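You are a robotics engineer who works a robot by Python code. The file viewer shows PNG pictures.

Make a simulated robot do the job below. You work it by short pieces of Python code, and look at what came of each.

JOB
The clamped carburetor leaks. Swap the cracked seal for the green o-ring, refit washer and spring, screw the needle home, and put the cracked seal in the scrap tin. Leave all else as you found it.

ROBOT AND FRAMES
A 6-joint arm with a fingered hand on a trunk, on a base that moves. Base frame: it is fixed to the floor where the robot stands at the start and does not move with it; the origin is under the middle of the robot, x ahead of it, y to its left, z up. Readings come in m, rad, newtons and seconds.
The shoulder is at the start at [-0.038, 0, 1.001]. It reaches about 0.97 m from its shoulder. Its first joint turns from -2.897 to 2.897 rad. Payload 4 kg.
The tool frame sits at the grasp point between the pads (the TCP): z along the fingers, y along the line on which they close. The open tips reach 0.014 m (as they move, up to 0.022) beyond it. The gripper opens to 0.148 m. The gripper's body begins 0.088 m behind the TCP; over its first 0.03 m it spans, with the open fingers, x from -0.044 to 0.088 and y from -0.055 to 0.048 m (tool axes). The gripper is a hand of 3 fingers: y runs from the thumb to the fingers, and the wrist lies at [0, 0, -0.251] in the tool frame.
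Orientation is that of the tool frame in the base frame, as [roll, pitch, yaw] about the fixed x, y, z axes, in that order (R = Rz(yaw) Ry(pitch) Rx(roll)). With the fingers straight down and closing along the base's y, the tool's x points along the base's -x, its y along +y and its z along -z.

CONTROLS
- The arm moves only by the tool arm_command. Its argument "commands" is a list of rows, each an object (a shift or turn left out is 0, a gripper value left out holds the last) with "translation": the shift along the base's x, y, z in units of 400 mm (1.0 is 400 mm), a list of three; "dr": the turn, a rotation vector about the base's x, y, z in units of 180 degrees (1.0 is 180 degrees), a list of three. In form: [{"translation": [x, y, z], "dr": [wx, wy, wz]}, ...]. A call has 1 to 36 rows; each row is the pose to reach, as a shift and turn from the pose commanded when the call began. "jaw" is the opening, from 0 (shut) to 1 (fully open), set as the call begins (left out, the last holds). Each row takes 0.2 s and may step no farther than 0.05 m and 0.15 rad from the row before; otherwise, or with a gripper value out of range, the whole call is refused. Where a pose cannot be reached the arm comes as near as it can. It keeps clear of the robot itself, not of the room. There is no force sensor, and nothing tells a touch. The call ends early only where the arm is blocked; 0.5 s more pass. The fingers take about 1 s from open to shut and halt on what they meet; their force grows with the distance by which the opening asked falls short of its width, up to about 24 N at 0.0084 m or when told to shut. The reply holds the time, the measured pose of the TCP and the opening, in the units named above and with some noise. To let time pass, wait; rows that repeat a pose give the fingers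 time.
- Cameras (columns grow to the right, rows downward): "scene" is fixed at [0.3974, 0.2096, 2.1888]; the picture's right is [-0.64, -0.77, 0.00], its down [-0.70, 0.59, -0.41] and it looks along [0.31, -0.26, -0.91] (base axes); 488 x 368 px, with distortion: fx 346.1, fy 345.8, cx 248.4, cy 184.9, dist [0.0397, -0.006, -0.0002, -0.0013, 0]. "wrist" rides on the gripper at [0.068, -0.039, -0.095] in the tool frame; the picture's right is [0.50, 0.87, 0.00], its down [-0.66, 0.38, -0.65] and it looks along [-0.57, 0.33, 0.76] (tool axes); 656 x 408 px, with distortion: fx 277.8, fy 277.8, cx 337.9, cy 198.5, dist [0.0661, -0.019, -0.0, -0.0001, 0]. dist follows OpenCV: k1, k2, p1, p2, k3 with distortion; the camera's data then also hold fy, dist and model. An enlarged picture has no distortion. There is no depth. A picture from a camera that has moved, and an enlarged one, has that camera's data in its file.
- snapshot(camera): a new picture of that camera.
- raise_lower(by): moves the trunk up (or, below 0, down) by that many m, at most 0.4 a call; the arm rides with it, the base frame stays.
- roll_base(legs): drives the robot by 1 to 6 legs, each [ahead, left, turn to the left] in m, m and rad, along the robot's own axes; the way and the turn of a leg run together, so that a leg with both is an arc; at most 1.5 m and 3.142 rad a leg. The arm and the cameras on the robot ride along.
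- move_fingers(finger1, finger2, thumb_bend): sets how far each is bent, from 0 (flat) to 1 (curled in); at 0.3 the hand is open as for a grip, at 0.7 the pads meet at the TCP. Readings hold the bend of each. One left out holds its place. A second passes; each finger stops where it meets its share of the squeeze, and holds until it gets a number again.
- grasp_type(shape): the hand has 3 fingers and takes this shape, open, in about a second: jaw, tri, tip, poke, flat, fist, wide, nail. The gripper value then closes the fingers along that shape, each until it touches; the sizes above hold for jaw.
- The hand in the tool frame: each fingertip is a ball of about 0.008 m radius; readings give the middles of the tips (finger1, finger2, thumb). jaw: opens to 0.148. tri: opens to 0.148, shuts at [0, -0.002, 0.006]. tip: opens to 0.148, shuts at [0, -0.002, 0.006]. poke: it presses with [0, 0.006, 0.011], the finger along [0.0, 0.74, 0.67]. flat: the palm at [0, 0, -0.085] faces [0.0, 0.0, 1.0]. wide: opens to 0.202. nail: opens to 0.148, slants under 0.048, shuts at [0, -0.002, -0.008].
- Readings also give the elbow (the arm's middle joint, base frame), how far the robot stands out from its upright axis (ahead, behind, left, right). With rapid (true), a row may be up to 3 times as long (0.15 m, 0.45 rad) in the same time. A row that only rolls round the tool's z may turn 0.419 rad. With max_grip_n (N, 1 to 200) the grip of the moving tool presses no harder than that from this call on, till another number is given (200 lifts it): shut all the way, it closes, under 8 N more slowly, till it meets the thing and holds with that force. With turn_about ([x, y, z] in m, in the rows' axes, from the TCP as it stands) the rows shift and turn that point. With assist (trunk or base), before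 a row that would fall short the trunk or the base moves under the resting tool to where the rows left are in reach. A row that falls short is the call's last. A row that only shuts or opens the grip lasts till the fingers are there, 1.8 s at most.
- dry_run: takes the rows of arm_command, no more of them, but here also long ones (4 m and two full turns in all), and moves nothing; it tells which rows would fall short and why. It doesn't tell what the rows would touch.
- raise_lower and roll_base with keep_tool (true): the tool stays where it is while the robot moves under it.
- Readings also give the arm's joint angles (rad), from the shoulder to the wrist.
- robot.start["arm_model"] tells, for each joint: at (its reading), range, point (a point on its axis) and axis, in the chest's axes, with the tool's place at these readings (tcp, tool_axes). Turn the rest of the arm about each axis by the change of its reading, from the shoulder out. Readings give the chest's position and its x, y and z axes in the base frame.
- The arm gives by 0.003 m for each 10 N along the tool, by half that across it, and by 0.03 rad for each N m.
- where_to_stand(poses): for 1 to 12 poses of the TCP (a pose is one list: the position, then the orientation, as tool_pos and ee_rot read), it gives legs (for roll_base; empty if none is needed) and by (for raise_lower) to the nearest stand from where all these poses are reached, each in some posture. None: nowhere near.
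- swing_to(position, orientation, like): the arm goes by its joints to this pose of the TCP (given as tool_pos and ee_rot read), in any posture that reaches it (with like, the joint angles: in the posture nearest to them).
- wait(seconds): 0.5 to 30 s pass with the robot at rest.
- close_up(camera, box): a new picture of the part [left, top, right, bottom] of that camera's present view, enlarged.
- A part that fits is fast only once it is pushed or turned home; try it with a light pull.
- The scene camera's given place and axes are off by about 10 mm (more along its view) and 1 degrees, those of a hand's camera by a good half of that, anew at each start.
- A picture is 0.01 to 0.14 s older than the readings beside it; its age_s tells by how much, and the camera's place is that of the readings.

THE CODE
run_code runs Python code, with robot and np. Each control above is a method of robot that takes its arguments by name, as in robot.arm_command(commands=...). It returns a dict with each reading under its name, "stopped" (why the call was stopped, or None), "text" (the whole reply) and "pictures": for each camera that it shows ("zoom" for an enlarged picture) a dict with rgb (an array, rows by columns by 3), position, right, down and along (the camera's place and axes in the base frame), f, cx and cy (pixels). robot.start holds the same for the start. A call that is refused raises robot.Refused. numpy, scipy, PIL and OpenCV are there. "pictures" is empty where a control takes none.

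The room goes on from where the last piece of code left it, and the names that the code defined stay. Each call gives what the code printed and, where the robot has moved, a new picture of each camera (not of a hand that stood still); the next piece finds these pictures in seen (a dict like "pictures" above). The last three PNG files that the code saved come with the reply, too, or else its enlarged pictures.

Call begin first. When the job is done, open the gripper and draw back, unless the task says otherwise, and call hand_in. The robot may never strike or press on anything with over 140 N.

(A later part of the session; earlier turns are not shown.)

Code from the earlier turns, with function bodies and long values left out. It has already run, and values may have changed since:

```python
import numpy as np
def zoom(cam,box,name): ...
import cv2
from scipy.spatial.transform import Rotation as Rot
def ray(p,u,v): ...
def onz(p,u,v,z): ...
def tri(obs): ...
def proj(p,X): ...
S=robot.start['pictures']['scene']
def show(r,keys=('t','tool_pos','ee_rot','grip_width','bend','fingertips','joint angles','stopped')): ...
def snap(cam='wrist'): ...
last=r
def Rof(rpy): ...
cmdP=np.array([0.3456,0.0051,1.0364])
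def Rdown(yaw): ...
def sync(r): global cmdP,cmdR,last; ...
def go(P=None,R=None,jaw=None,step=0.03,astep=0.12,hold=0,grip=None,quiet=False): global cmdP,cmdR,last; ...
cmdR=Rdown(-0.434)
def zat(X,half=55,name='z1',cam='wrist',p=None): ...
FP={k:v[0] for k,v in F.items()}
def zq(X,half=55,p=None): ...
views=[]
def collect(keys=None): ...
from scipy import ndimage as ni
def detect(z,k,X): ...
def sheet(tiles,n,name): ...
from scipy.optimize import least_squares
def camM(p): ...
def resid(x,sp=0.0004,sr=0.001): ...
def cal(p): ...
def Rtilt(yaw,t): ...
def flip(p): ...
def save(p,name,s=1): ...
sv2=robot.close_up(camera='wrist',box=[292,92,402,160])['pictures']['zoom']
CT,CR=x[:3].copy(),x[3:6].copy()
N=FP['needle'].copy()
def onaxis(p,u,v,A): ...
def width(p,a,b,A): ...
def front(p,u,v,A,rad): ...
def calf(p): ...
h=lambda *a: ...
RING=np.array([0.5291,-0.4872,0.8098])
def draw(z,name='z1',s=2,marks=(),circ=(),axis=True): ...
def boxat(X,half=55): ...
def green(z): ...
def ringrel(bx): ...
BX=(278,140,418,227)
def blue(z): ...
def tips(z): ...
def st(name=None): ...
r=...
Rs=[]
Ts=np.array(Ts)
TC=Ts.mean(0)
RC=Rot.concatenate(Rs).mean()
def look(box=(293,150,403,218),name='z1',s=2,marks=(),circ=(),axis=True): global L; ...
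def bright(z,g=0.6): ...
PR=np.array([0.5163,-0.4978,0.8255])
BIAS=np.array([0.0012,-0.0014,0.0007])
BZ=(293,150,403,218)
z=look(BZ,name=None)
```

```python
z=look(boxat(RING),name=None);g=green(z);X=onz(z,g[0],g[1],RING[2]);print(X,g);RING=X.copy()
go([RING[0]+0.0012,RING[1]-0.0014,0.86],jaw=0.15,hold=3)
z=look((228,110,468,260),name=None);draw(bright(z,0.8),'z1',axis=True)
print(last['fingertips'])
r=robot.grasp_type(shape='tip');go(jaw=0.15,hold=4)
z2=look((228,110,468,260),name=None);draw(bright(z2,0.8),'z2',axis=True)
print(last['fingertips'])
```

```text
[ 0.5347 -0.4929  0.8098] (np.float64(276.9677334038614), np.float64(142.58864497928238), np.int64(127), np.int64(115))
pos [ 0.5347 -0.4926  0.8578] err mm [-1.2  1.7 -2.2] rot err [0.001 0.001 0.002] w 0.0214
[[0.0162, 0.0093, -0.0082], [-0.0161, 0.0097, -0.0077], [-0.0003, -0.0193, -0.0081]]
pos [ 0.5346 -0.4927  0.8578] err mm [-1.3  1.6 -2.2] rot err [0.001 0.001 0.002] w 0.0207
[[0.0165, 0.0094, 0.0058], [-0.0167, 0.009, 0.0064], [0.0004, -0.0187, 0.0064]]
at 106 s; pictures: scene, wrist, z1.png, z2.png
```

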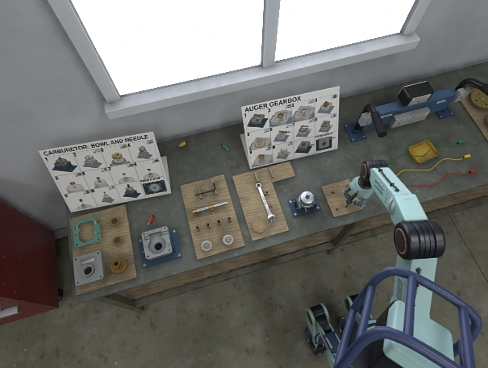

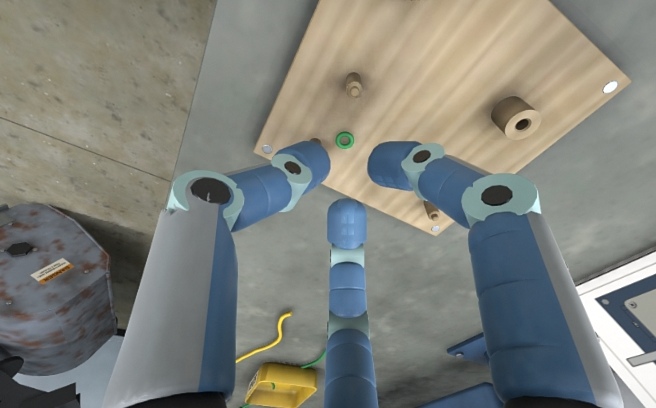

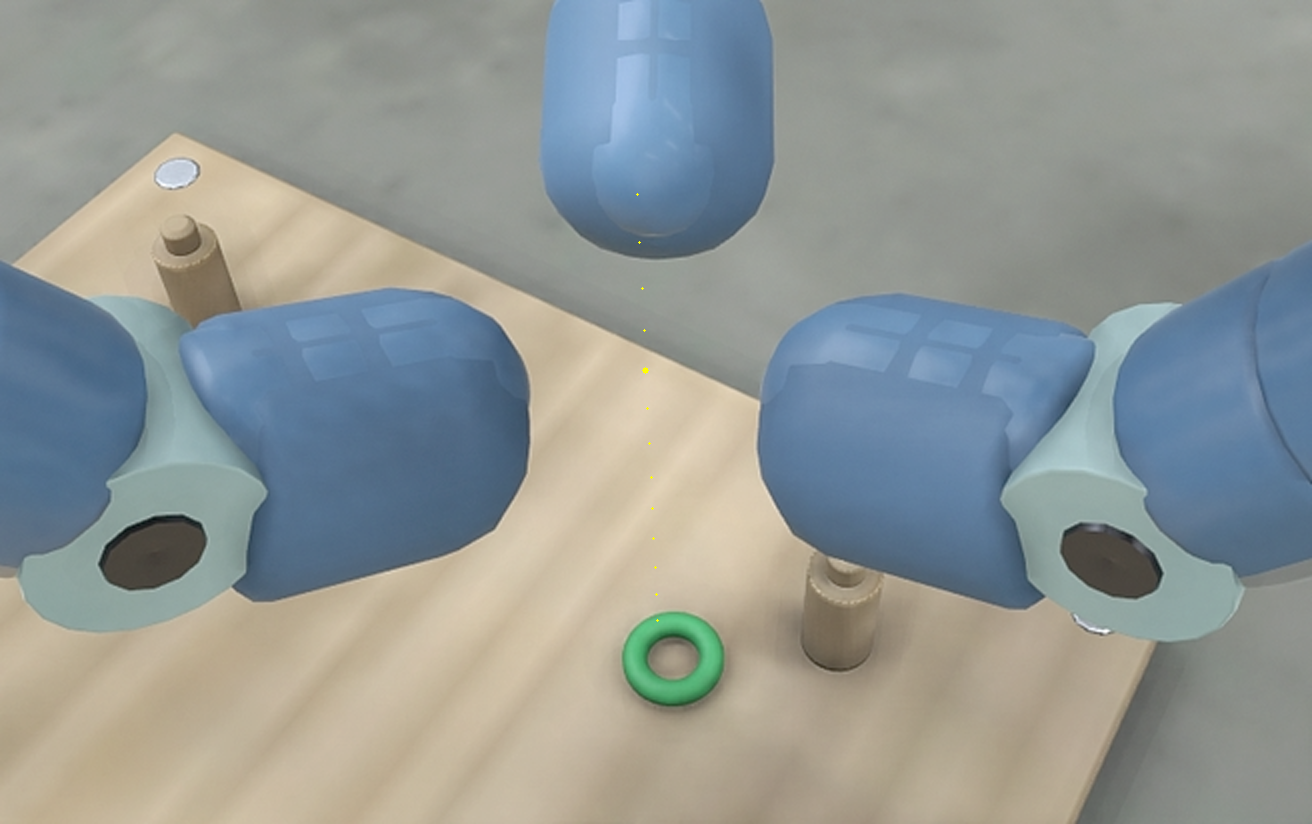

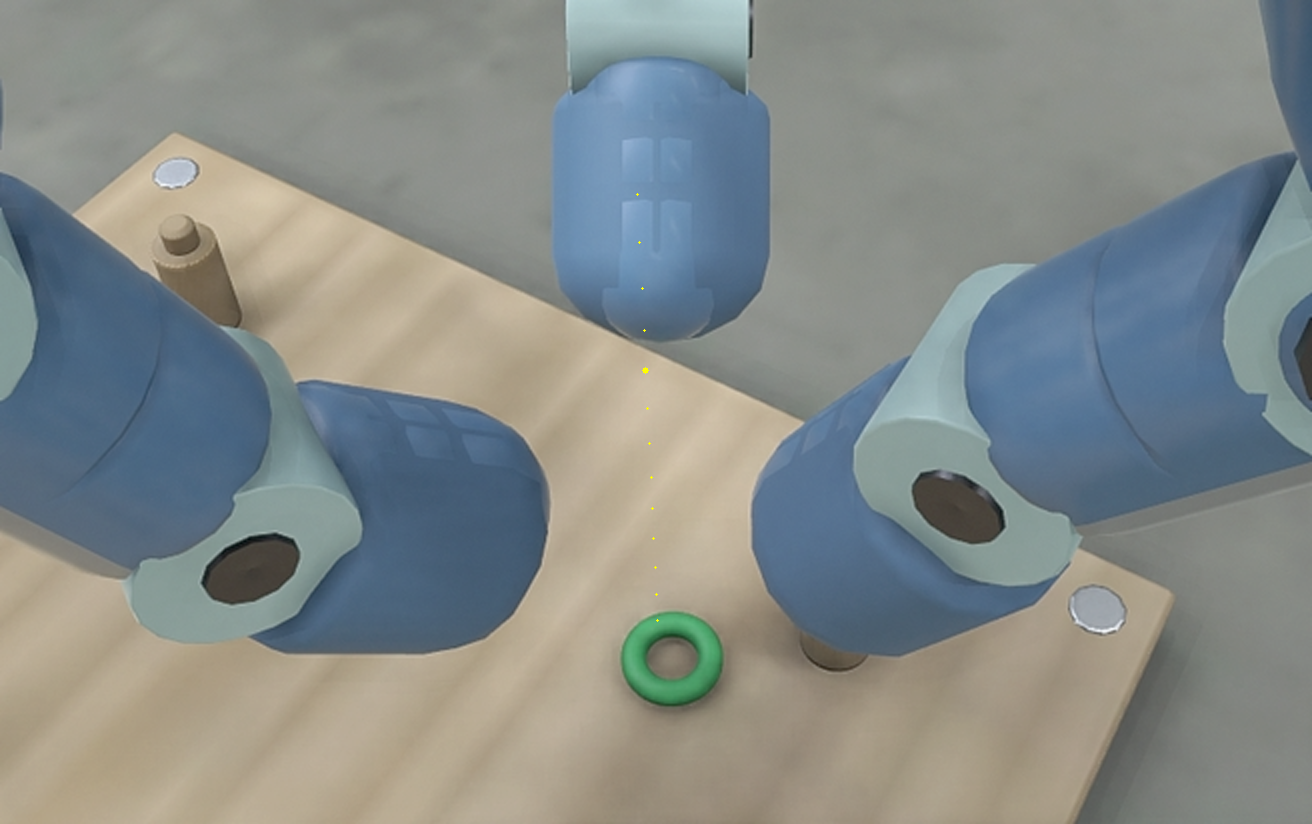

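```python
r=robot.grasp_type(shape='nail')
YR=-2.356
go([RING[0]+0.0012,RING[1]-0.0014,0.845],Rdown(YR),jaw=0.15,hold=3);YAW=YR
go([cmdP[0],cmdP[1],0.829],hold=2)
def center_on_ring(n=2,tol=0.0004):
    global RING
    for i in range(n):
        z=look(BX,name=None);g=green(z);X=onz(z,g[0],g[1],0.8098)
        d=X-(z['tcp']+z['R'].apply([0,0,1])*(z['tcp'][2]-0.8098));print(' ring',X,'tcp',z['tcp'],'off',np.round(d*1000,2))
        if np.linalg.norm(d[:2])<tol: break
        go(cmdP+[d[0],d[1],0],hold=2,quiet=True)
center_on_ring()
go([cmdP[0],cmdP[1],0.816],hold=2,quiet=True);center_on_ring()
for zz in (0.813,0.811,0.809,0.808):
    go([cmdP[0],cmdP[1],zz],hold=2,quiet=True);z=look(BX,name=None);print(zz,z['tcp'],np.round(green(z),1),tips(z))
def slit(z):
    im=z['rgb'].astype(float);m=(im[...,1]>im[...,0]*1.3)&(im[...,1]>im[...,2]*1.15)
    b=blue(z);cols=np.nonzero(~b[170:200].any(0))[0];cols=cols[(cols>250)&(cols<400)]
    if len(cols)==0: return 'closed'
    c=int(cols.mean());col=m[:,c-2:c+3].mean(1)>0.5
    return (int(cols.min()),int(cols.max())),[int(i) for i in np.nonzero(np.diff(col.astype(int)))[0]]
ims=[]
def rec(tag):
    z=look(BZ,name=None);im=bright(z)['rgb'][40:300,200:460].copy();cv2.putText(im,str(tag),(3,14),0,0.5,(255,255,0),1);ims.append(im)
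    print(tag,'t',last['t'],'w',last['grip_width'],'z',round(z['tcp'][2],4),slit(z))
rec('open')
go(jaw=0.0,grip=5,hold=4,quiet=True);rec('shut')
go([cmdP[0],cmdP[1],0.8135],step=0.002,quiet=True);rec('lift')
for i in range(5):
    last=robot.wait(seconds=1.0);rec(f'w{i}')
sheet(ims,4,'a')
```

```text
pos [ 0.5355 -0.4924  0.8449] err mm [-0.4  1.9 -0.1] rot err [ 0.004  0.004 -0.002] w 0.0415
pos [ 0.536  -0.4924  0.8283] err mm [ 0.1  1.9 -0.7] rot err [ 0.004  0.004 -0.001] w 0.0214
 ring [ 0.5339 -0.4933  0.8098] tcp [ 0.5357 -0.495   0.829 ] off [-1.69  1.62 -0.  ]
 ring [ 0.5343 -0.4914  0.8098] tcp [ 0.5339 -0.4928  0.8271] off [ 0.46  1.26 -0.  ]
 ring [ 0.5346 -0.493   0.8098] tcp [ 0.536  -0.4914  0.8156] off [-1.32 -1.66 -0.  ]
 ring [ 0.5353 -0.4925  0.8098] tcp [ 0.535  -0.4926  0.8162] off [ 0.35  0.01 -0.  ]
0.813 [ 0.5336 -0.4929  0.8134] [308.8 187.9 110.   93. ] [(102.3, 215.3, 48548), (327.4, 21.8, 7593), (538.1, 217.7, 50457)]
0.811 [ 0.5336 -0.4925  0.8103] [307.5 174.6 112.   94. ] [(102.3, 215.4, 48615), (327.1, 21.9, 7611), (538.1, 217.6, 50462)]
0.809 [ 0.5329 -0.4928  0.8074] [311.3 159.  114.   95. ] [(102.3, 215.7, 48720), (328.0, 22.3, 7745), (537.5, 217.0, 50546)]
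0.808 [ 0.5329 -0.4927  0.8073] [311.1 157.9 113.   95. ] [(102.3, 215.6, 48702), (327.7, 22.5, 7784), (544.1, 221.0, 50078)]
open t 115.6 w 0.0221 z 0.8073 ((251, 399), [89, 126, 167, 205])
shut t 116.9 w 0.0066 z 0.807 ((298, 326), [85, 113, 159, 197, 210, 232])
lift t 118.0 w 0.0062 z 0.8137 ((307, 322), [90, 117, 165, 201])
w0 t 119.0 w 0.0062 z 0.8136 ((308, 323), [90, 118, 167, 203])
w1 t 120.0 w 0.0062 z 0.8136 ((308, 323), [90, 118, 167, 203])
w2 t 121.0 w 0.0062 z 0.8136 ((308, 323), [90, 118, 167, 203])
w3 t 122.0 w 0.0062 z 0.8136 ((308, 323), [90, 118, 167, 203])
w4 t 123.0 w 0.0062 z 0.8136 ((307, 322), [90, 118, 166, 202])
at 123 s; pictures: scene, wrist, a.png
```

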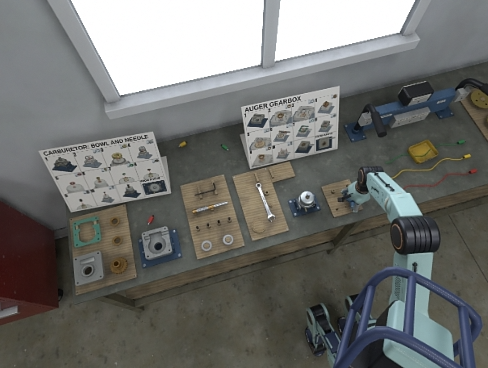

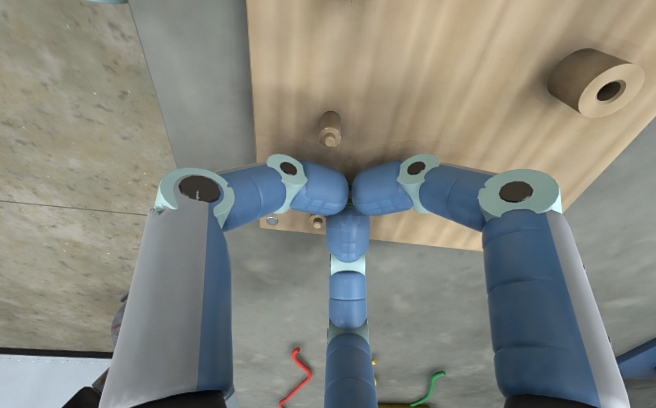

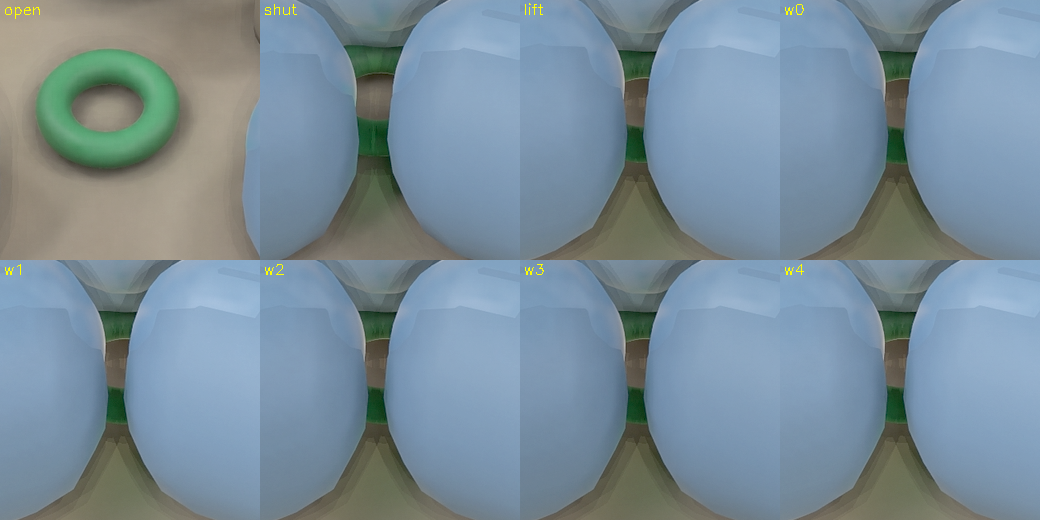

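```python
ims=[]
P0=cmdP.copy()
go([0.548,-0.4995,0.8135],step=0.002,quiet=True);rec('m1')
go([0.561,-0.5045,0.8135],step=0.002,quiet=True);rec('m2')
print(last['fingertips'])
go(cmdP+[0,0,0.004],step=0.002,quiet=True);rec('up4')
go(cmdP-[0,0,0.004],step=0.002,quiet=True);rec('dn4')
go(cmdP+[0.008,0,0],step=0.008,quiet=True);rec('x8')
go(cmdP-[0.008,0,0],step=0.008,quiet=True);rec('x-8')
go(cmdP+[0,0,0.008],step=0.008,quiet=True);rec('up8')
go(cmdP-[0,0,0.008],step=0.004,quiet=True);rec('dn8')
print(last['fingertips'])
sheet(ims,4,'a')
```

```text
m1 t 125.0 w 0.0062 z 0.8127 ((307, 322), [90, 118, 166, 202])
m2 t 126.7 w 0.0062 z 0.8128 ((307, 322), [90, 118, 169, 204])
[[0.0087, 0.0052, -0.0086], [-0.0085, 0.0056, -0.0096], [0.0007, -0.0104, -0.009]]
up4 t 127.4 w 0.0062 z 0.8166 ((307, 322), [90, 118, 169, 204])
dn4 t 128.1 w 0.0062 z 0.8124 ((307, 322), [90, 118, 169, 204])
x8 t 128.8 w 0.0062 z 0.813 ((307, 322), [90, 118, 169, 204])
x-8 t 129.4 w 0.0062 z 0.8128 ((307, 322), [90, 118, 169, 204])
up8 t 129.9 w 0.0062 z 0.8203 ((307, 322), [90, 118, 169, 204])
dn8 t 130.5 w 0.0062 z 0.8139 ((307, 322), [90, 118, 169, 205])
[[0.0087, 0.0052, -0.0086], [-0.0085, 0.0056, -0.0096], [0.0007, -0.0104, -0.009]]
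at 131 s; pictures: scene, wrist, a.png
```

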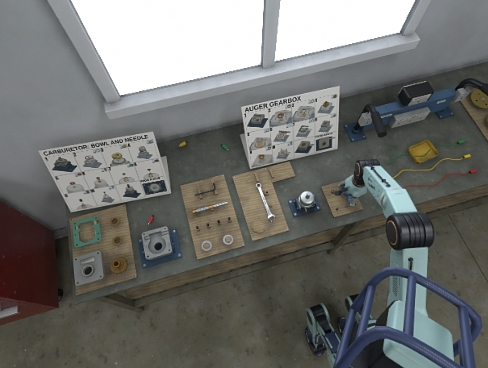

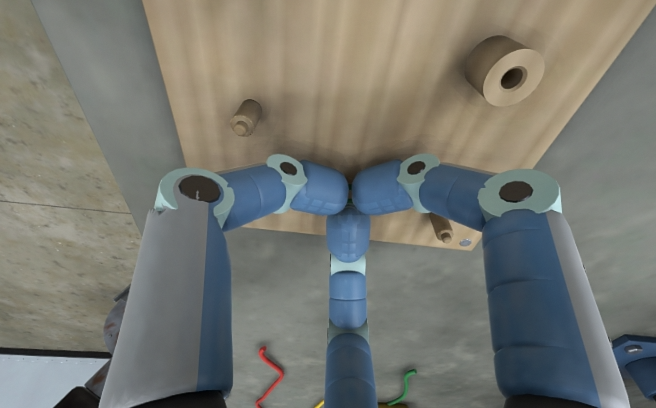

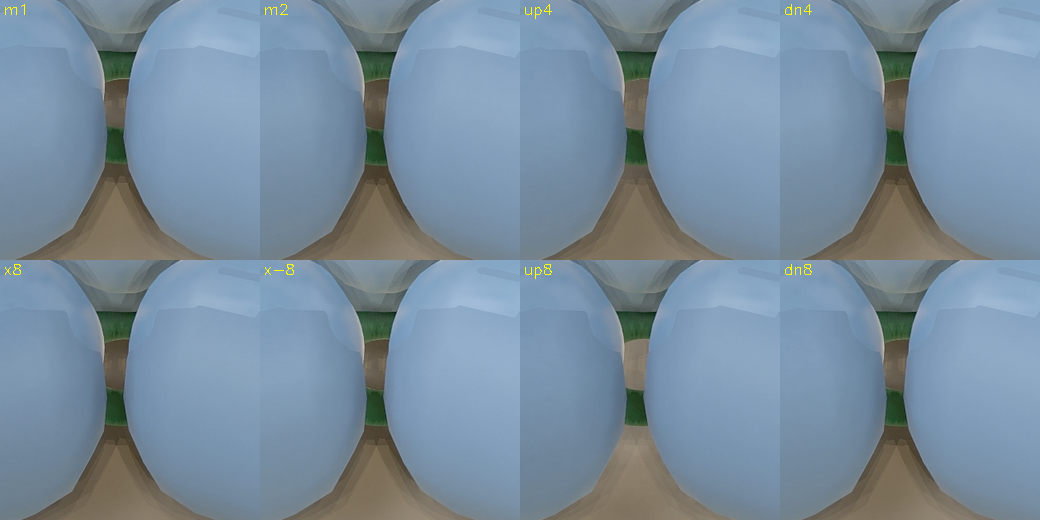

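```python
ims=[]
go(jaw=0.0,grip=2,hold=4,quiet=True);rec('2N')
go(cmdP+[0.008,0,0.004],step=0.01,quiet=True);rec('mv')
go(cmdP-[0.008,0,0.004],step=0.01,quiet=True);rec('mv')
go([cmdP[0],cmdP[1],0.8105],step=0.002,hold=1,quiet=True);rec('dn')
go([cmdP[0],cmdP[1],0.8095],step=0.002,hold=1,quiet=True);rec('dn')
zc=look(BX,name=None)
go(jaw=0.09,hold=3,quiet=True);rec('o.09');print(last['fingertips'])
go(jaw=0.15,hold=3,quiet=True);rec('o.15')
z=look(BX,name=None);g=green(z);X=onz(z,g[0],g[1],0.8098);print('ring',X,'tool frame',z['R'].inv().apply(X-z['tcp'])*1000);RING=X.copy()
sheet(ims,4,'a');draw(bright(zc),'z1',circ=[(X,0.0055),(X,0.00275)])
```

```text
2N t 131.9 w 0.0075 z 0.8142 ((299, 332), [92, 124, 178, 214])
mv t 132.6 w 0.0072 z 0.8169 ((299, 329), [90, 122, 179, 214])
mv t 133.2 w 0.0072 z 0.8129 ((299, 329), [90, 122, 179, 214])
dn t 134.3 w 0.006 z 0.8098 ((301, 328), [95, 128, 181, 217])
dn t 134.8 w 0.0062 z 0.8093 ((300, 326), [98, 130, 179, 214])
o.09 t 136.2 w 0.0133 z 0.809 ((251, 385), [93, 128, 176, 212])
[[0.0123, 0.0068, -0.0083], [-0.0127, 0.007, -0.0078], [0.0001, -0.0146, -0.0081]]
o.15 t 137.4 w 0.0211 z 0.809 ((251, 399), [93, 128, 176, 212])
ring [ 0.5619 -0.5035  0.8098] tool frame [ 0.2749 -0.6171 -0.7557]
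at 137 s; pictures: scene, wrist, a.png, z1.png
```

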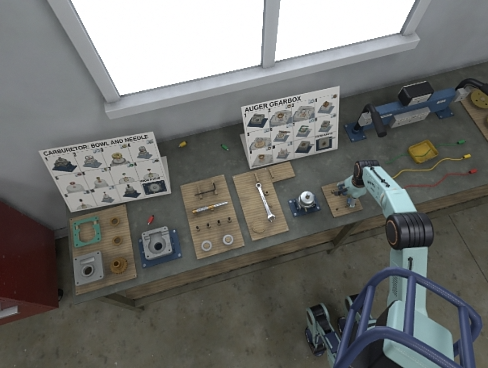

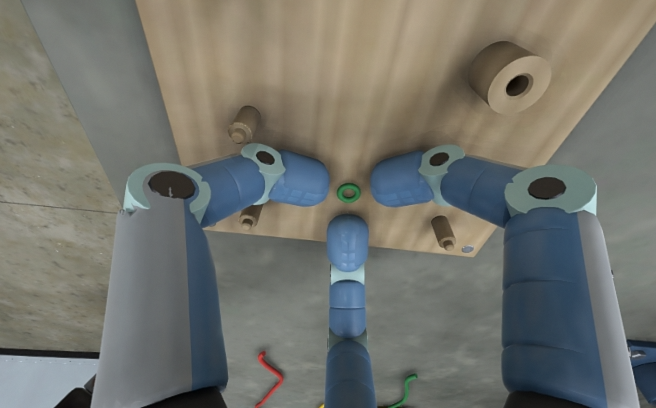

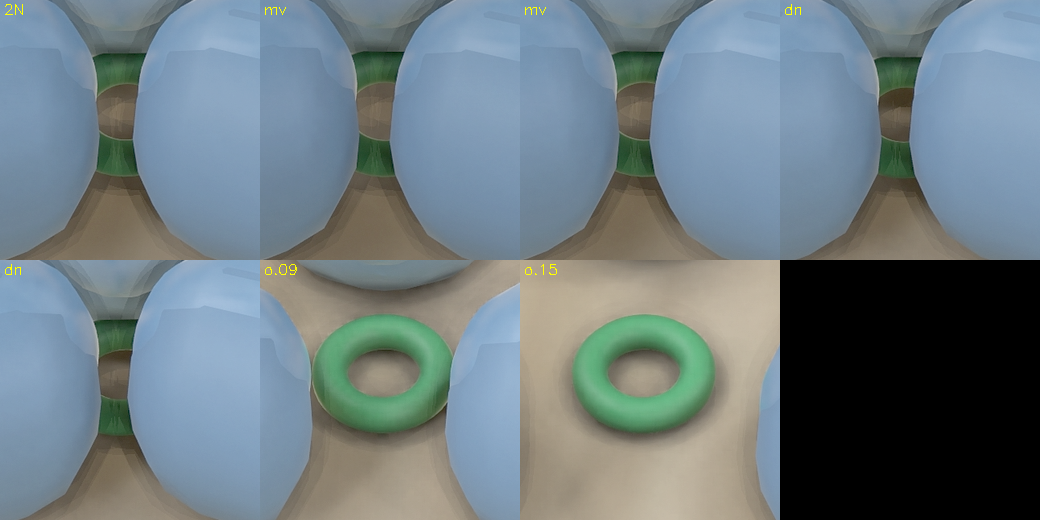

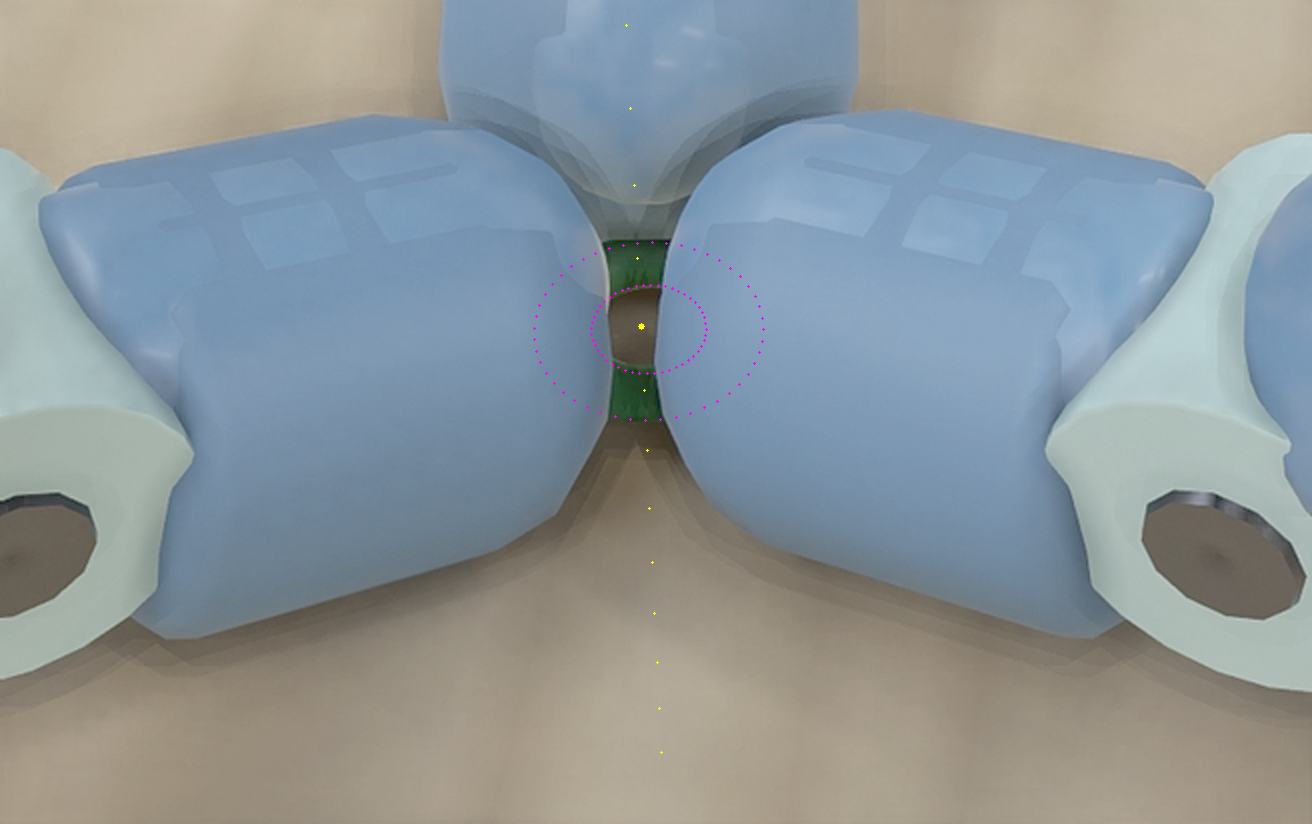

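```python
go([cmdP[0],cmdP[1],0.85],step=0.01,quiet=True)
go([cmdP[0],cmdP[1],0.97],quiet=True)
go([N[0]+0.0012,N[1]-0.0014,0.97],jaw=0.2,quiet=True)
go([cmdP[0],cmdP[1],0.94],hold=2)
def yawto(y,dz=0,astep=0.3,hold=1,**kw):
    """pure roll about the tool axis (tool pointing down)"""
    global YAW,cmdP,cmdR,last
    d=y-YAW;n=max(1,int(np.ceil(abs(d)/astep)))
    fr=[(i+1)/n for i in range(n)]+[1.0]*hold;f0=0;P0=cmdP.copy();R0=cmdR
    while fr:
        m=max(1,min(36,int(2.9/max(abs(d)/n,1e-6))))
        part,fr=fr[:m],fr[m:]
        if fr and all(f==1.0 for f in fr) and part[-1]==1.0 and len(part)+len(fr)<=36: part+=fr;fr=[]
        rows=[{"translation":[0,0,float(dz*(f-f0)/0.4)],"dr":[0,0,float(d*(f-f0)/np.pi)]} for f in part]
        r=robot.arm_command(commands=rows,**kw);last=r;f0=part[-1]
        cmdP=P0+[0,0,dz*f0];cmdR=Rot.from_rotvec([0,0,d*f0])*R0
        if r['stopped'] or 'out of reach' in r['text']:
            print('STOPPED',r['stopped'],r['text']);raise RuntimeError('stopped')
    YAW=y;return r
ims=[];NV=[]
for y in (-2.356,-3.0,-4.55):
    yawto(y,hold=2);z=look(BX,name=None);NV.append(z);print(y,z['tcp'],last['joint angles'])
    ims.append(draw(z,None,1,circ=[(N,0.0075)]))
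sheet(ims,2,'a')
```

```text
pos [ 0.6557 -0.3268  0.941 ] err mm [-0.2  3.5  1. ] rot err [0.003 0.001 0.   ] w 0.0283
-2.356 [ 0.655  -0.3278  0.9415] [-0.183, 0.435, 0.0, 1.312, -0.037, 1.203, 0.545]
-3.0 [ 0.6551 -0.33    0.9401] [-0.182, 0.44, 0.0, 1.309, -0.035, 1.203, 1.187]
-4.55 [ 0.6554 -0.3312  0.9388] [-0.182, 0.438, 0.0, 1.311, -0.037, 1.199, 2.737]
at 146 s; pictures: scene, wrist, a.png
```

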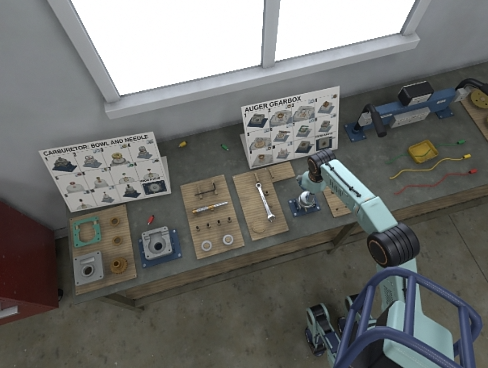

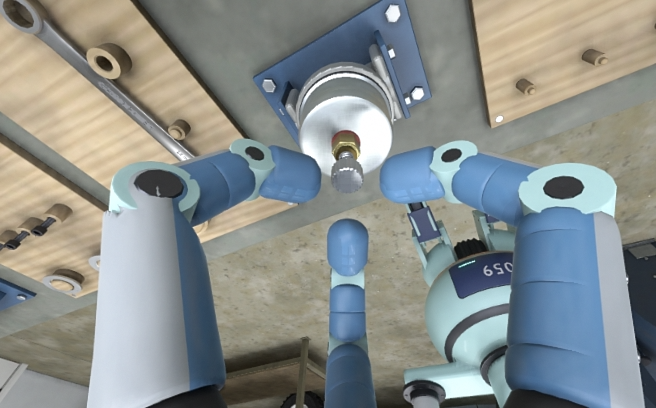

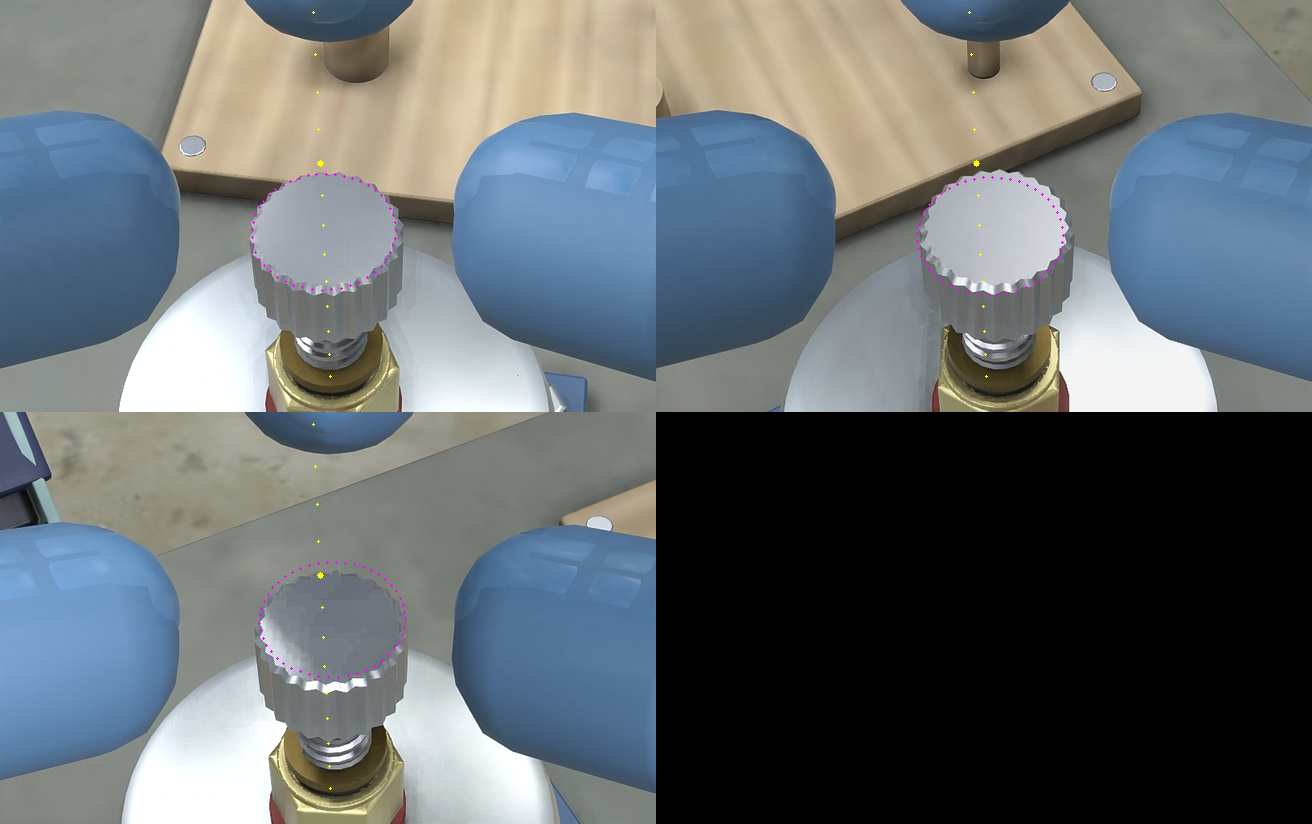

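```python
def sc(u,v): return onz(S,235+(u-244)/3.38,155+v/3.38,0.8085)
off=FP['sW']-sc(421,252);print(off)
for k,q in dict(sX=(238,73),sY=(347,46),sZ=(303,283),sP=(202,70),sQ=(271,303)).items(): FP[k]=sc(*q)+off;print(k,FP[k])
FP['hD']=FP['hB']+FP['hC']-FP['hA']
MAPK=['hA','hB','hC','hD','sA','sB','sC','sD','sW','sX','sY','sZ','sP','sQ']
def detect2(z,k,X,tol=0.004):
    """z: calibrated zoom. Screw: non-wood blob; hex: non-blue blob's bright top."""
    im=cv2.GaussianBlur(z['rgb'].astype(np.float32),(0,0),0.8);u=proj(z,X)
    R_,G_,B_=im[...,0],im[...,1],im[...,2]
    rad=0.0034 if k[0]=='s' else 0.0048
    ring=np.array([proj(z,X+rad*np.array([np.cos(a),np.sin(a),0])) for a in np.linspace(0,2*np.pi,24,endpoint=False)],np.float32)
    A0=cv2.contourArea(ring);s=z['f']/np.linalg.norm(X-z['position'])
    if k[0]=='s': m=(B_>R_*0.9)
    else: m=(R_>B_*0.8)&(im.mean(2)>135)
    m=ni.binary_fill_holes(ni.binary_opening(m,iterations=2));lab,n=ni.label(m);best=None
    for i,sl in enumerate(ni.find_objects(lab)):
        yy,xx=np.nonzero(lab[sl]==i+1);A=len(xx)
        if not 0.7*A0<A<1.35*A0: continue
        xx=xx+sl[1].start;yy=yy+sl[0].start
        if xx.min()==0 or yy.min()==0 or xx.max()==655 or yy.max()>=im.shape[0]-1: continue
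        c=np.array([xx.mean(),yy.mean()]);d=np.linalg.norm(c-u)/s
        # shape must match the expected ellipse
        C=np.cov(np.vstack([xx,yy]));C0=np.cov(ring.T)/2*(23/24)*A/A0
        if np.abs(np.linalg.eigvals(np.linalg.solve(C0,C)).real-1).max()>0.2: continue
        if d<tol and (best is None or d<best[0]): best=(d,c,A/A0)
    return best
def grab(keys=None,tol=0.004):
    p=snap();c=cal(p);bm=ni.binary_dilation(blue(p)&False);v=dict(p=p,r=last,cmdP=cmdP.copy(),cmdR=cmdR,z={},o=[])
    for k in (keys or MAPK):
        X=FP[k];d=X-c['position']
        if d@c['along']/np.linalg.norm(d)<0.55 or np.linalg.norm(d)>0.5: continue
        u=proj(c,X)
        if not(8<u[0]<648 and 8<u[1]<400): continue
        if u[1]>215 and (100<u[0]<205 or 520<u[0]<620 or 332<u[0]<364): continue
        z=zq(X,55,c);b=detect2(cal(z),k,X,tol)
        if b is not None: v['z'][k]=z;v['o'].append((k,b[1],b[2]))
    return v
def tile(v):
    T=[]
    for k,c,a in v['o']:
        im=cv2.copyMakeBorder(v['z'][k]['rgb'].copy(),70,70,70,70,cv2.BORDER_CONSTANT);x,y=int(round(c[0]))+70,int(round(c[1]))+70
        t=im[y-64:y+64,x-64:x+64].copy();cv2.drawMarker(t,(64,64),(255,0,0),cv2.MARKER_CROSS,10,1);cv2.putText(t,f'{k} {a:.2f}',(2,12),0,0.45,(255,0,0),1);T.append(t)
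    return T
T=[];V2=[]
for y in (-4.55,-3.6,-2.8,-2.2,-1.4,-0.6,0.2,0.9):
    yawto(y,hold=2);v=grab(tol=0.012);v['needle']=look(BX,name=None);v['yaw']=y;V2.append(v);T+=tile(v);print(y,[o[0] for o in v['o']])
sheet(T,10,'a');sheet([v['needle']['rgb'][120:340,200:460] for v in V2],4,'b')
```

```text
[ 0.0084 -0.0166 -0.0001]
sX [ 0.953  -0.1797  0.8084]
sY [ 0.891  -0.3147  0.8084]
sZ [ 0.6839 -0.0626  0.8084]
sP [ 0.9866 -0.1464  0.8084]
sQ [ 0.6899 -0.0174  0.8084]
-4.55 ['hA', 'hC', 'hD', 'sB']
-3.6 ['hB', 'hC', 'hD', 'sA', 'sC', 'sD', 'sW']
-2.8 ['hB', 'sC']
-2.2 ['hA', 'hD', 'sA', 'sD']
-1.4 ['hA', 'hB', 'hD', 'sA', 'sB']
-0.6 ['hA', 'hB', 'hC', 'sC', 'sD', 'sW', 'sX']
0.2 ['hB', 'hC', 'sX', 'sY', 'sZ', 'sQ']
0.9 ['hA', 'sW', 'sY']
at 155 s; pictures: scene, wrist, a.png, b.png
```

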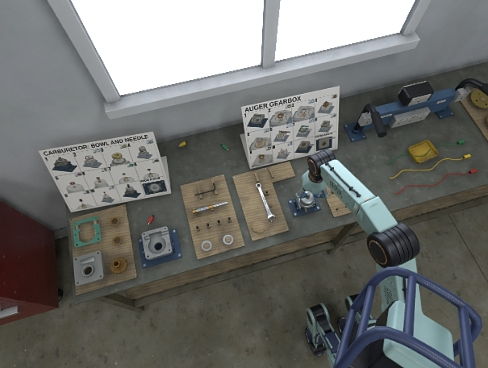

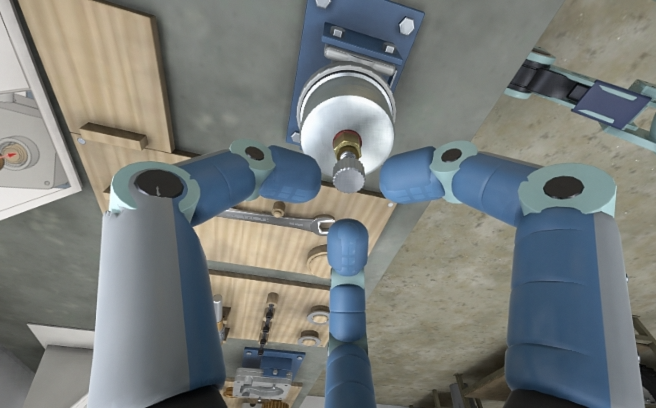

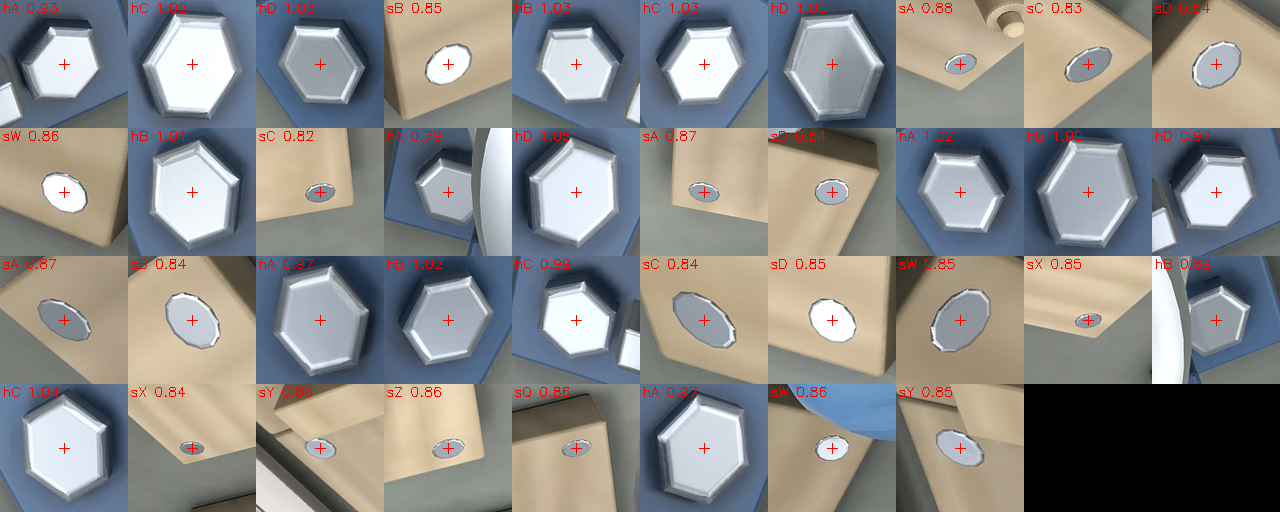

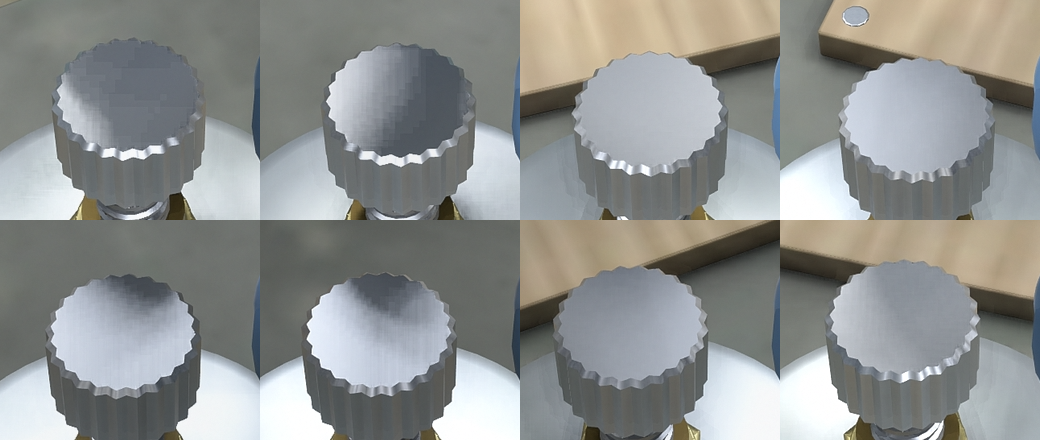

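```python
from scipy.optimize import minimize
def projN(z,X):
    d=np.asarray(X)-z['position'];w=d@z['along'];return np.stack([z['cx']+z['f']*(d@z['right'])/w,z['cy']+z['f']*(d@z['down'])/w],-1)
def star(C,ph,r1,r2,nt=24,k=4):
    a=ph+np.arange(2*nt+1)*np.pi/nt;rr=np.where(np.arange(2*nt+1)%2==0,r1,r2);V=np.stack([rr*np.cos(a),rr*np.sin(a),0*a],1)
    t=(np.arange(k)+0.5)/k;P=(V[:-1,None]*(1-t[None,:,None])+V[1:,None]*t[None,:,None]).reshape(-1,3)
    D=np.repeat(V[1:]-V[:-1],k,0);return P+C,D
def gradim(z,s):
    g=cv2.GaussianBlur(z['rgb'].astype(np.float32).mean(2),(0,0),s);return cv2.Sobel(g,cv2.CV_32F,1,0)/8,cv2.Sobel(g,cv2.CV_32F,0,1)/8
def escore(z,G,P,D):
    u=projN(z,P);t=projN(z,P+D*0.01)-u;t/=np.linalg.norm(t,axis=1)[:,None]
    gx=ni.map_coordinates(G[0],[u[:,1],u[:,0]],order=1);gy=ni.map_coordinates(G[1],[u[:,1],u[:,0]],order=1)
    return np.sqrt(np.abs(gx*t[:,1]-gy*t[:,0])+0.3).mean()
R1,R2=0.00752,0.00695
def fitstar(z,C,rng=2.0,free=False,nt=24):
    G=gradim(z,1.0);best=[]
    for dx in np.arange(-rng,rng+.01,0.25):
        for dy in np.arange(-rng,rng+.01,0.25):
            for ph in np.arange(0,2*np.pi/nt,2*np.pi/nt/6):
                best.append((escore(z,G,*star(C+np.array([dx,dy,0])/1000,ph,R1,R2,nt,2)),dx,dy,ph))
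    best.sort(reverse=True);G=gradim(z,0.7)
    f=lambda x:-escore(z,G,*star(C+np.array([x[0],x[1],0])/1000,x[2]/10,R1+(x[3]/1000 if free else 0),R2+(x[4]/1000 if free else 0),nt))
    ss=[]
    for b in best[:4]:
        x0=np.array([b[1],b[2],b[3]*10]+([0,0] if free else []));ss.append(minimize(f,x0,method='Nelder-Mead',options=dict(initial_simplex=np.vstack([x0,x0+0.12*np.eye(len(x0))]),xatol=0.005,fatol=1e-4)))
    s=min(ss,key=lambda s:s.fun)
    return C+np.array([s.x[0],s.x[1],0])/1000,(s.x[2]/10)%(2*np.pi/nt),-s.fun,s.x[3:]
for nt in (22,24,26): print(nt,fitstar(V2[4]['needle'],N,free=True,nt=nt))
ims=[]
for v in V2:
    z=v['needle'];C,ph,sc_,ex=fitstar(z,N,free=True);v['C']=C;print(v['yaw'],C,round(np.degrees(ph),1),round(sc_,2),ex)
    im=cv2.resize(z['rgb'],None,fx=2,fy=2,interpolation=cv2.INTER_CUBIC)
    for q in projN(z,star(C,ph,R1+ex[0]/1000,R2+ex[1]/1000,k=2)[0]): cv2.circle(im,(int(round(q[0]*2+.5)),int(round(q[1]*2+.5))),1,(255,0,0),-1)
    ims.append(im[280:620,480:830])
sheet(ims,4,'a')
```

```text
22 (array([ 0.655 , -0.3279,  0.929 ]), np.float64(0.060084889802202245), np.float64(4.374136059706088), array([-0.2187,  0.2737]))
24 (array([ 0.655 , -0.3279,  0.929 ]), np.float64(0.11608471896603881), np.float64(5.513133631405554), array([-0.0701,  0.0977]))
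26 (array([ 0.655 , -0.3279,  0.929 ]), np.float64(0.15978058645254686), np.float64(4.390811045906444), array([-0.2201,  0.2484]))
-4.55 [ 0.6551 -0.3297  0.929 ] 6.7 3.48 [-0.1172  0.0609]
-3.6 [ 0.654 -0.33   0.929] 6.7 4.86 [-0.0236  0.1394]
-2.8 [ 0.6538 -0.3303  0.929 ] 6.8 4.14 [-0.0567  0.1119]
-2.2 [ 0.6546 -0.3285  0.929 ] 7.0 4.27 [-0.1018  0.0591]
-1.4 [ 0.655  -0.3279  0.929 ] 6.7 5.51 [-0.0701  0.0977]
-0.6 [ 0.6544 -0.3291  0.929 ] 6.9 5.4 [-0.0551  0.1026]
0.2 [ 0.6543 -0.3288  0.929 ] 6.6 3.85 [-0.0445  0.1016]
0.9 [ 0.6539 -0.3285  0.929 ] 6.9 4.04 [-0.0277  0.1286]
at 155 s; pictures: a.png
```

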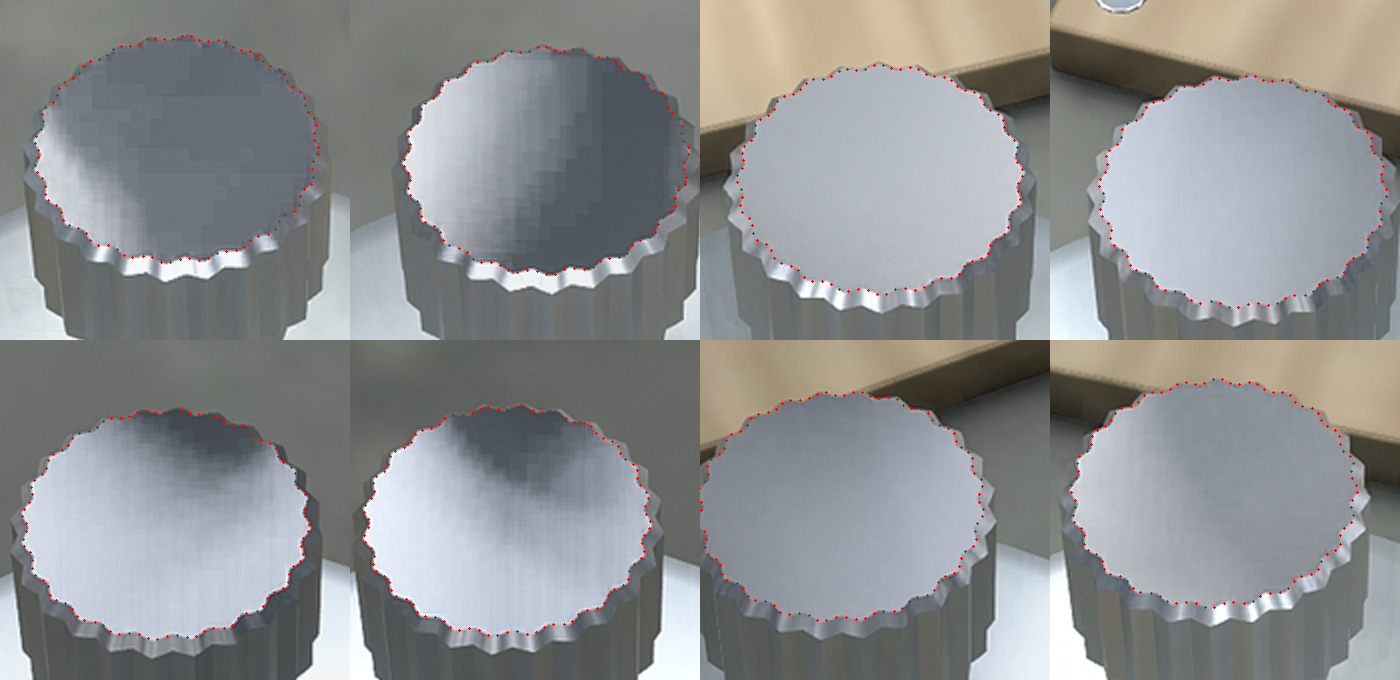

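```python
R1,R2=0.00746,0.00705
OB=[]  # (view index,key,raw zoom,pixel)
AV=views+V2
for i,v in enumerate(AV):
    if i<len(views):
        for k,z in v['z'].items():
            if k in MAPK:
                b=detect2(cal(z),k,FP[k])
                if b is not None and (k[0]=='s' or b[2]>0.92): OB.append((i,k,z,b[1]))
        if 'needle' in v['z'] and i in (0,1,2,3,5,6,10):
            z=cal(v['z']['needle']);C,ph,s_,_=fitstar(z,N);OB.append((i,'needle',v['z']['needle'],projN(z,C)))
    else:
        for k,c,a in v['o']:
            if k[0]=='s' or a>0.92: OB.append((i,k,v['z'][k],c))
        zf=flip(v['needle']);raw=dict(zf);raw['position']=v['p']['position'];raw['right'],raw['down'],raw['along']=v['p']['right'],v['p']['down'],v['p']['along'];raw['cal']=False
        OB.append((i,'needle',raw,projN(zf,v['C'])))
OB.append((11,'needle',sv2,np.array([655-644/2,411-125/2])))
keys=sorted(set(o[1] for o in OB))
idx=np.array([o[0] for o in OB]);kid=np.array([keys.index(o[1]) for o in OB]);Ms=np.array([camM(o[2]) for o in OB]);Ps=np.array([o[2]['position'] for o in OB])
fs=np.array([o[2]['f'] for o in OB]);cs=np.array([[o[2]['cx'],o[2]['cy']] for o in OB]);us=np.array([o[3] for o in OB]);ws=np.array([1.2 if o[1][0]=='h' else 0.6 for o in OB])
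def resid2(x,sp=0.0006,sr=0.001):
    dt,dr=x[:3],x[3:6];pts=x[6:6+3*len(keys)].reshape(-1,3);pv=x[6+3*len(keys):].reshape(-1,6)
    pos=Ps+Ms@dt+pv[idx,:3];M2=Rot.from_rotvec(pv[idx,3:]).as_matrix()@Ms@Rot.from_rotvec(dr).as_matrix()
    d=np.einsum('nji,nj->ni',M2,pts[kid]-pos)
    r=(cs+fs[:,None]*d[:,:2]/d[:,2:]-us)/ws[:,None]
    sk=[i for i,k in enumerate(keys) if k[0]=='s']
    return np.concatenate([r.ravel(),(pv[:,:3]/sp).ravel(),(pv[:,3:]/sr).ravel(),(pts[sk,2]-pts[sk,2].mean())/0.0001])
x0=np.concatenate([CT,CR]+[FP[k] for k in keys]+[np.zeros(6*len(AV))])
sol=least_squares(resid2,x0,x_scale=0.001,loss='soft_l1');x=sol.x
print('dt mm',x[:3]*1000,'dr',x[3:6]);J=sol.jac;cov=np.linalg.inv(J.T@J);print('sd',np.sqrt(np.diag(cov))[:6]*1000)
for k,q in zip(keys,x[6:6+3*len(keys)].reshape(-1,3)): print(k,np.round(q*1000,2));FP[k]=q
pv=x[6+3*len(keys):].reshape(-1,6);print('view corr sd',pv.std(0)*1000)
rr=resid2(x)[:2*len(OB)];print('rms',np.sqrt((rr**2).mean()),np.abs(rr).max())
CT,CR=x[:3].copy(),x[3:6].copy();N=FP['needle'].copy()
Ts=[];Rs=[]
for v in AV:
    Rt=Rof(v['r']['ee_rot']);c=cal(v['p']);Ts.append(Rt.inv().apply(c['position']-np.array(v['r']['tool_pos'])));Rs.append(Rt.inv()*Rot.from_matrix(camM(c)))
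TC=np.mean(Ts,0);RC=Rot.concatenate(Rs).mean();print('TC',TC*1000,np.std(Ts,0)*1000/np.sqrt(len(Ts)))
for i,v in enumerate(AV):
    if i>=len(views):
        c=cal(v['p']);Rt=Rot.from_rotvec(pv[i,3:])*Rot.from_matrix(camM(c))*RC.inv();t=c['position']+pv[i,:3]-Rt.apply(TC)
        print(v['yaw'],np.round((t-[N[0],N[1],0.94])*1000,2),np.round(Rt.apply([0,0,1])*1000,1))
```

```text
dt mm [-5.0821 -0.7664 -3.0956] dr [-0.0009  0.0024 -0.0045]
sd [0.2205 0.6514 0.8377 0.4925 1.1529 1.2899]
hA [ 606.47 -365.05  808.8 ]
hB [ 647.52 -269.47  808.79]
hC [ 661.78 -388.69  808.86]
hD [ 702.77 -293.13  808.68]
needle [ 654.5  -329.1   929.39]
sA [ 488.73 -505.37  808.71]
sB [ 536.39 -394.47  808.72]
sC [ 613.42 -558.9   808.71]
sD [ 661.02 -448.    808.75]
sQ [687.98 -15.9  808.72]
sW [ 620.57 -198.41  808.7 ]
sX [ 950.17 -179.16  808.72]
sY [ 891.83 -314.72  808.73]
sZ [678.67 -62.96 808.72]
view corr sd [0.3337 0.5351 0.6177 0.4953 0.7051 1.0177]
rms 0.2433986090052971 0.9085107433145841
TC [ 67.0127 -45.0932 -96.8461] [0.1649 0.198  0.1447]
-4.55 [ 0.56 -1.47 -0.48] [   -0.1     1.2 -1000. ]
-3.6 [ 0.76 -1.48 -0.59] [   -0.7    -2.  -1000. ]
-2.8 [ 0.3  -0.89 -0.55] [   -5.6     1.7 -1000. ]
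-2.2 [ 1.3  -1.29 -0.4 ] [   -4.6    -0.9 -1000. ]
-1.4 [ 0.48 -0.53 -0.46] [   -0.6    -3.8 -1000. ]
-0.6 [ 0.45 -0.46 -0.48] [    2.8    -2.8 -1000. ]
0.2 [ 0.75 -1.09 -0.76] [    1.7     0.7 -1000. ]
0.9 [ 0.03 -0.88 -0.99] [   -0.5     1.9 -1000. ]
at 155 s; pictures: none, as the robot has not moved
```

```python
A=[];b=[]
for i,v in enumerate(AV):
    if i>=len(views):
        c=cal(v['p']);Rt=Rot.from_matrix(camM(c))*RC.inv();zt=Rt.apply([0,0,1]);y=v['yaw']
        A+=[[1,0,np.cos(y),-np.sin(y)],[0,1,np.sin(y),np.cos(y)]];b+=list(zt[:2])
co=np.linalg.lstsq(np.array(A),np.array(b),rcond=None)[0];print(co)
y=YAW;t=np.array([co[2]*np.cos(y)-co[3]*np.sin(y),co[2]*np.sin(y)+co[3]*np.cos(y),0])
w=np.cross([t[0],t[1],-1],[0,0,-1])
robot.arm_command(commands=[{"dr":[float(a) for a in w/np.pi]}])
DP=np.zeros(3);DR=Rot.identity()
def locate(keys=None,verbose=True):
    """fix the camera pose on the mapped screw heads; sets DP, DR for fix()"""
    global DP,DR,LV
    v=grab(keys);LV=v;Os=[(k,cal(v['z'][k]),c) for k,c,a in v['o'] if k[0]=='s' or a>0.92]
    def res(x):
        r=[]
        for k,z,c in Os:
            M=Rot.from_rotvec(x[3:]).as_matrix()@camM(z);d=M.T@(FP[k]-z['position']-x[:3])
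            r+=list((np.array([z['cx'],z['cy']])+z['f']*d[:2]/d[2]-c)/(1.0 if k[0]=='h' else 0.5))
        return np.concatenate([r,x[:3]/0.0006,x[3:]/0.001])
    s=least_squares(res,np.zeros(6),x_scale=0.001,loss='soft_l1');DP=s.x[:3];DR=Rot.from_rotvec(s.x[3:])
    c=cal(v['p']);Rt=DR*Rot.from_matrix(camM(c))*RC.inv();t=c['position']+DP-Rt.apply(TC)
    cov=np.linalg.inv(s.jac.T@s.jac);a=-Rt.apply(TC);Jt=np.hstack([np.eye(3),np.array([[0,a[2],-a[1]],[-a[2],0,a[0]],[a[1],-a[0],0]])]);sd=np.sqrt(np.diag(Jt@cov@Jt.T))
    if verbose: print('  fix tcp',np.round(t*1000,2),'sd',np.round(sd*1000,2),'tilt',np.round(Rt.apply([0,0,1])[:2]*1000,1),[o[0] for o in Os],'res',np.round(np.abs(s.fun[:-6]).max(),1) if Os else None)
    return t,Rt
def fix(z):
    q=dict(z);q['position']=z['position']+DP
    for k in('right','down','along'): q[k]=DR.apply(z[k])
    q['R']=DR*z['R'];q['tcp']=q['position']-q['R'].apply(TC);return q
go(cmdP+[-0.0006,0.001,0],hold=1,quiet=True)
yawto(-4.55,hold=2);t,_=locate()
go([cmdP[0],cmdP[1],0.917],step=0.008,hold=2,quiet=True);t,_=locate()
z=fix(look(BX,name=None));draw(z,'z1',circ=[(N,0.0075)]);print(fitstar(z,N,1.0))
```

```text
[-0.0012 -0.0003  0.0023 -0.0005]
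  fix tcp [ 654.57 -329.63  939.59] sd [0.16 0.14 0.21] tilt [2.9 0.8] ['hA', 'hC', 'hD', 'sB'] res 0.9
  fix tcp [ 653.7  -329.54  915.79] sd [0.14 0.14 0.14] tilt [ 3.8 -0.1] ['hA', 'hC', 'hD', 'sB', 'sW'] res 0.8
(array([ 0.6544, -0.329 ,  0.9294]), np.float64(0.11964651357762994), np.float64(4.483303742312925), array([], dtype=float64))
at 162 s; pictures: scene, wrist, z1.png
```

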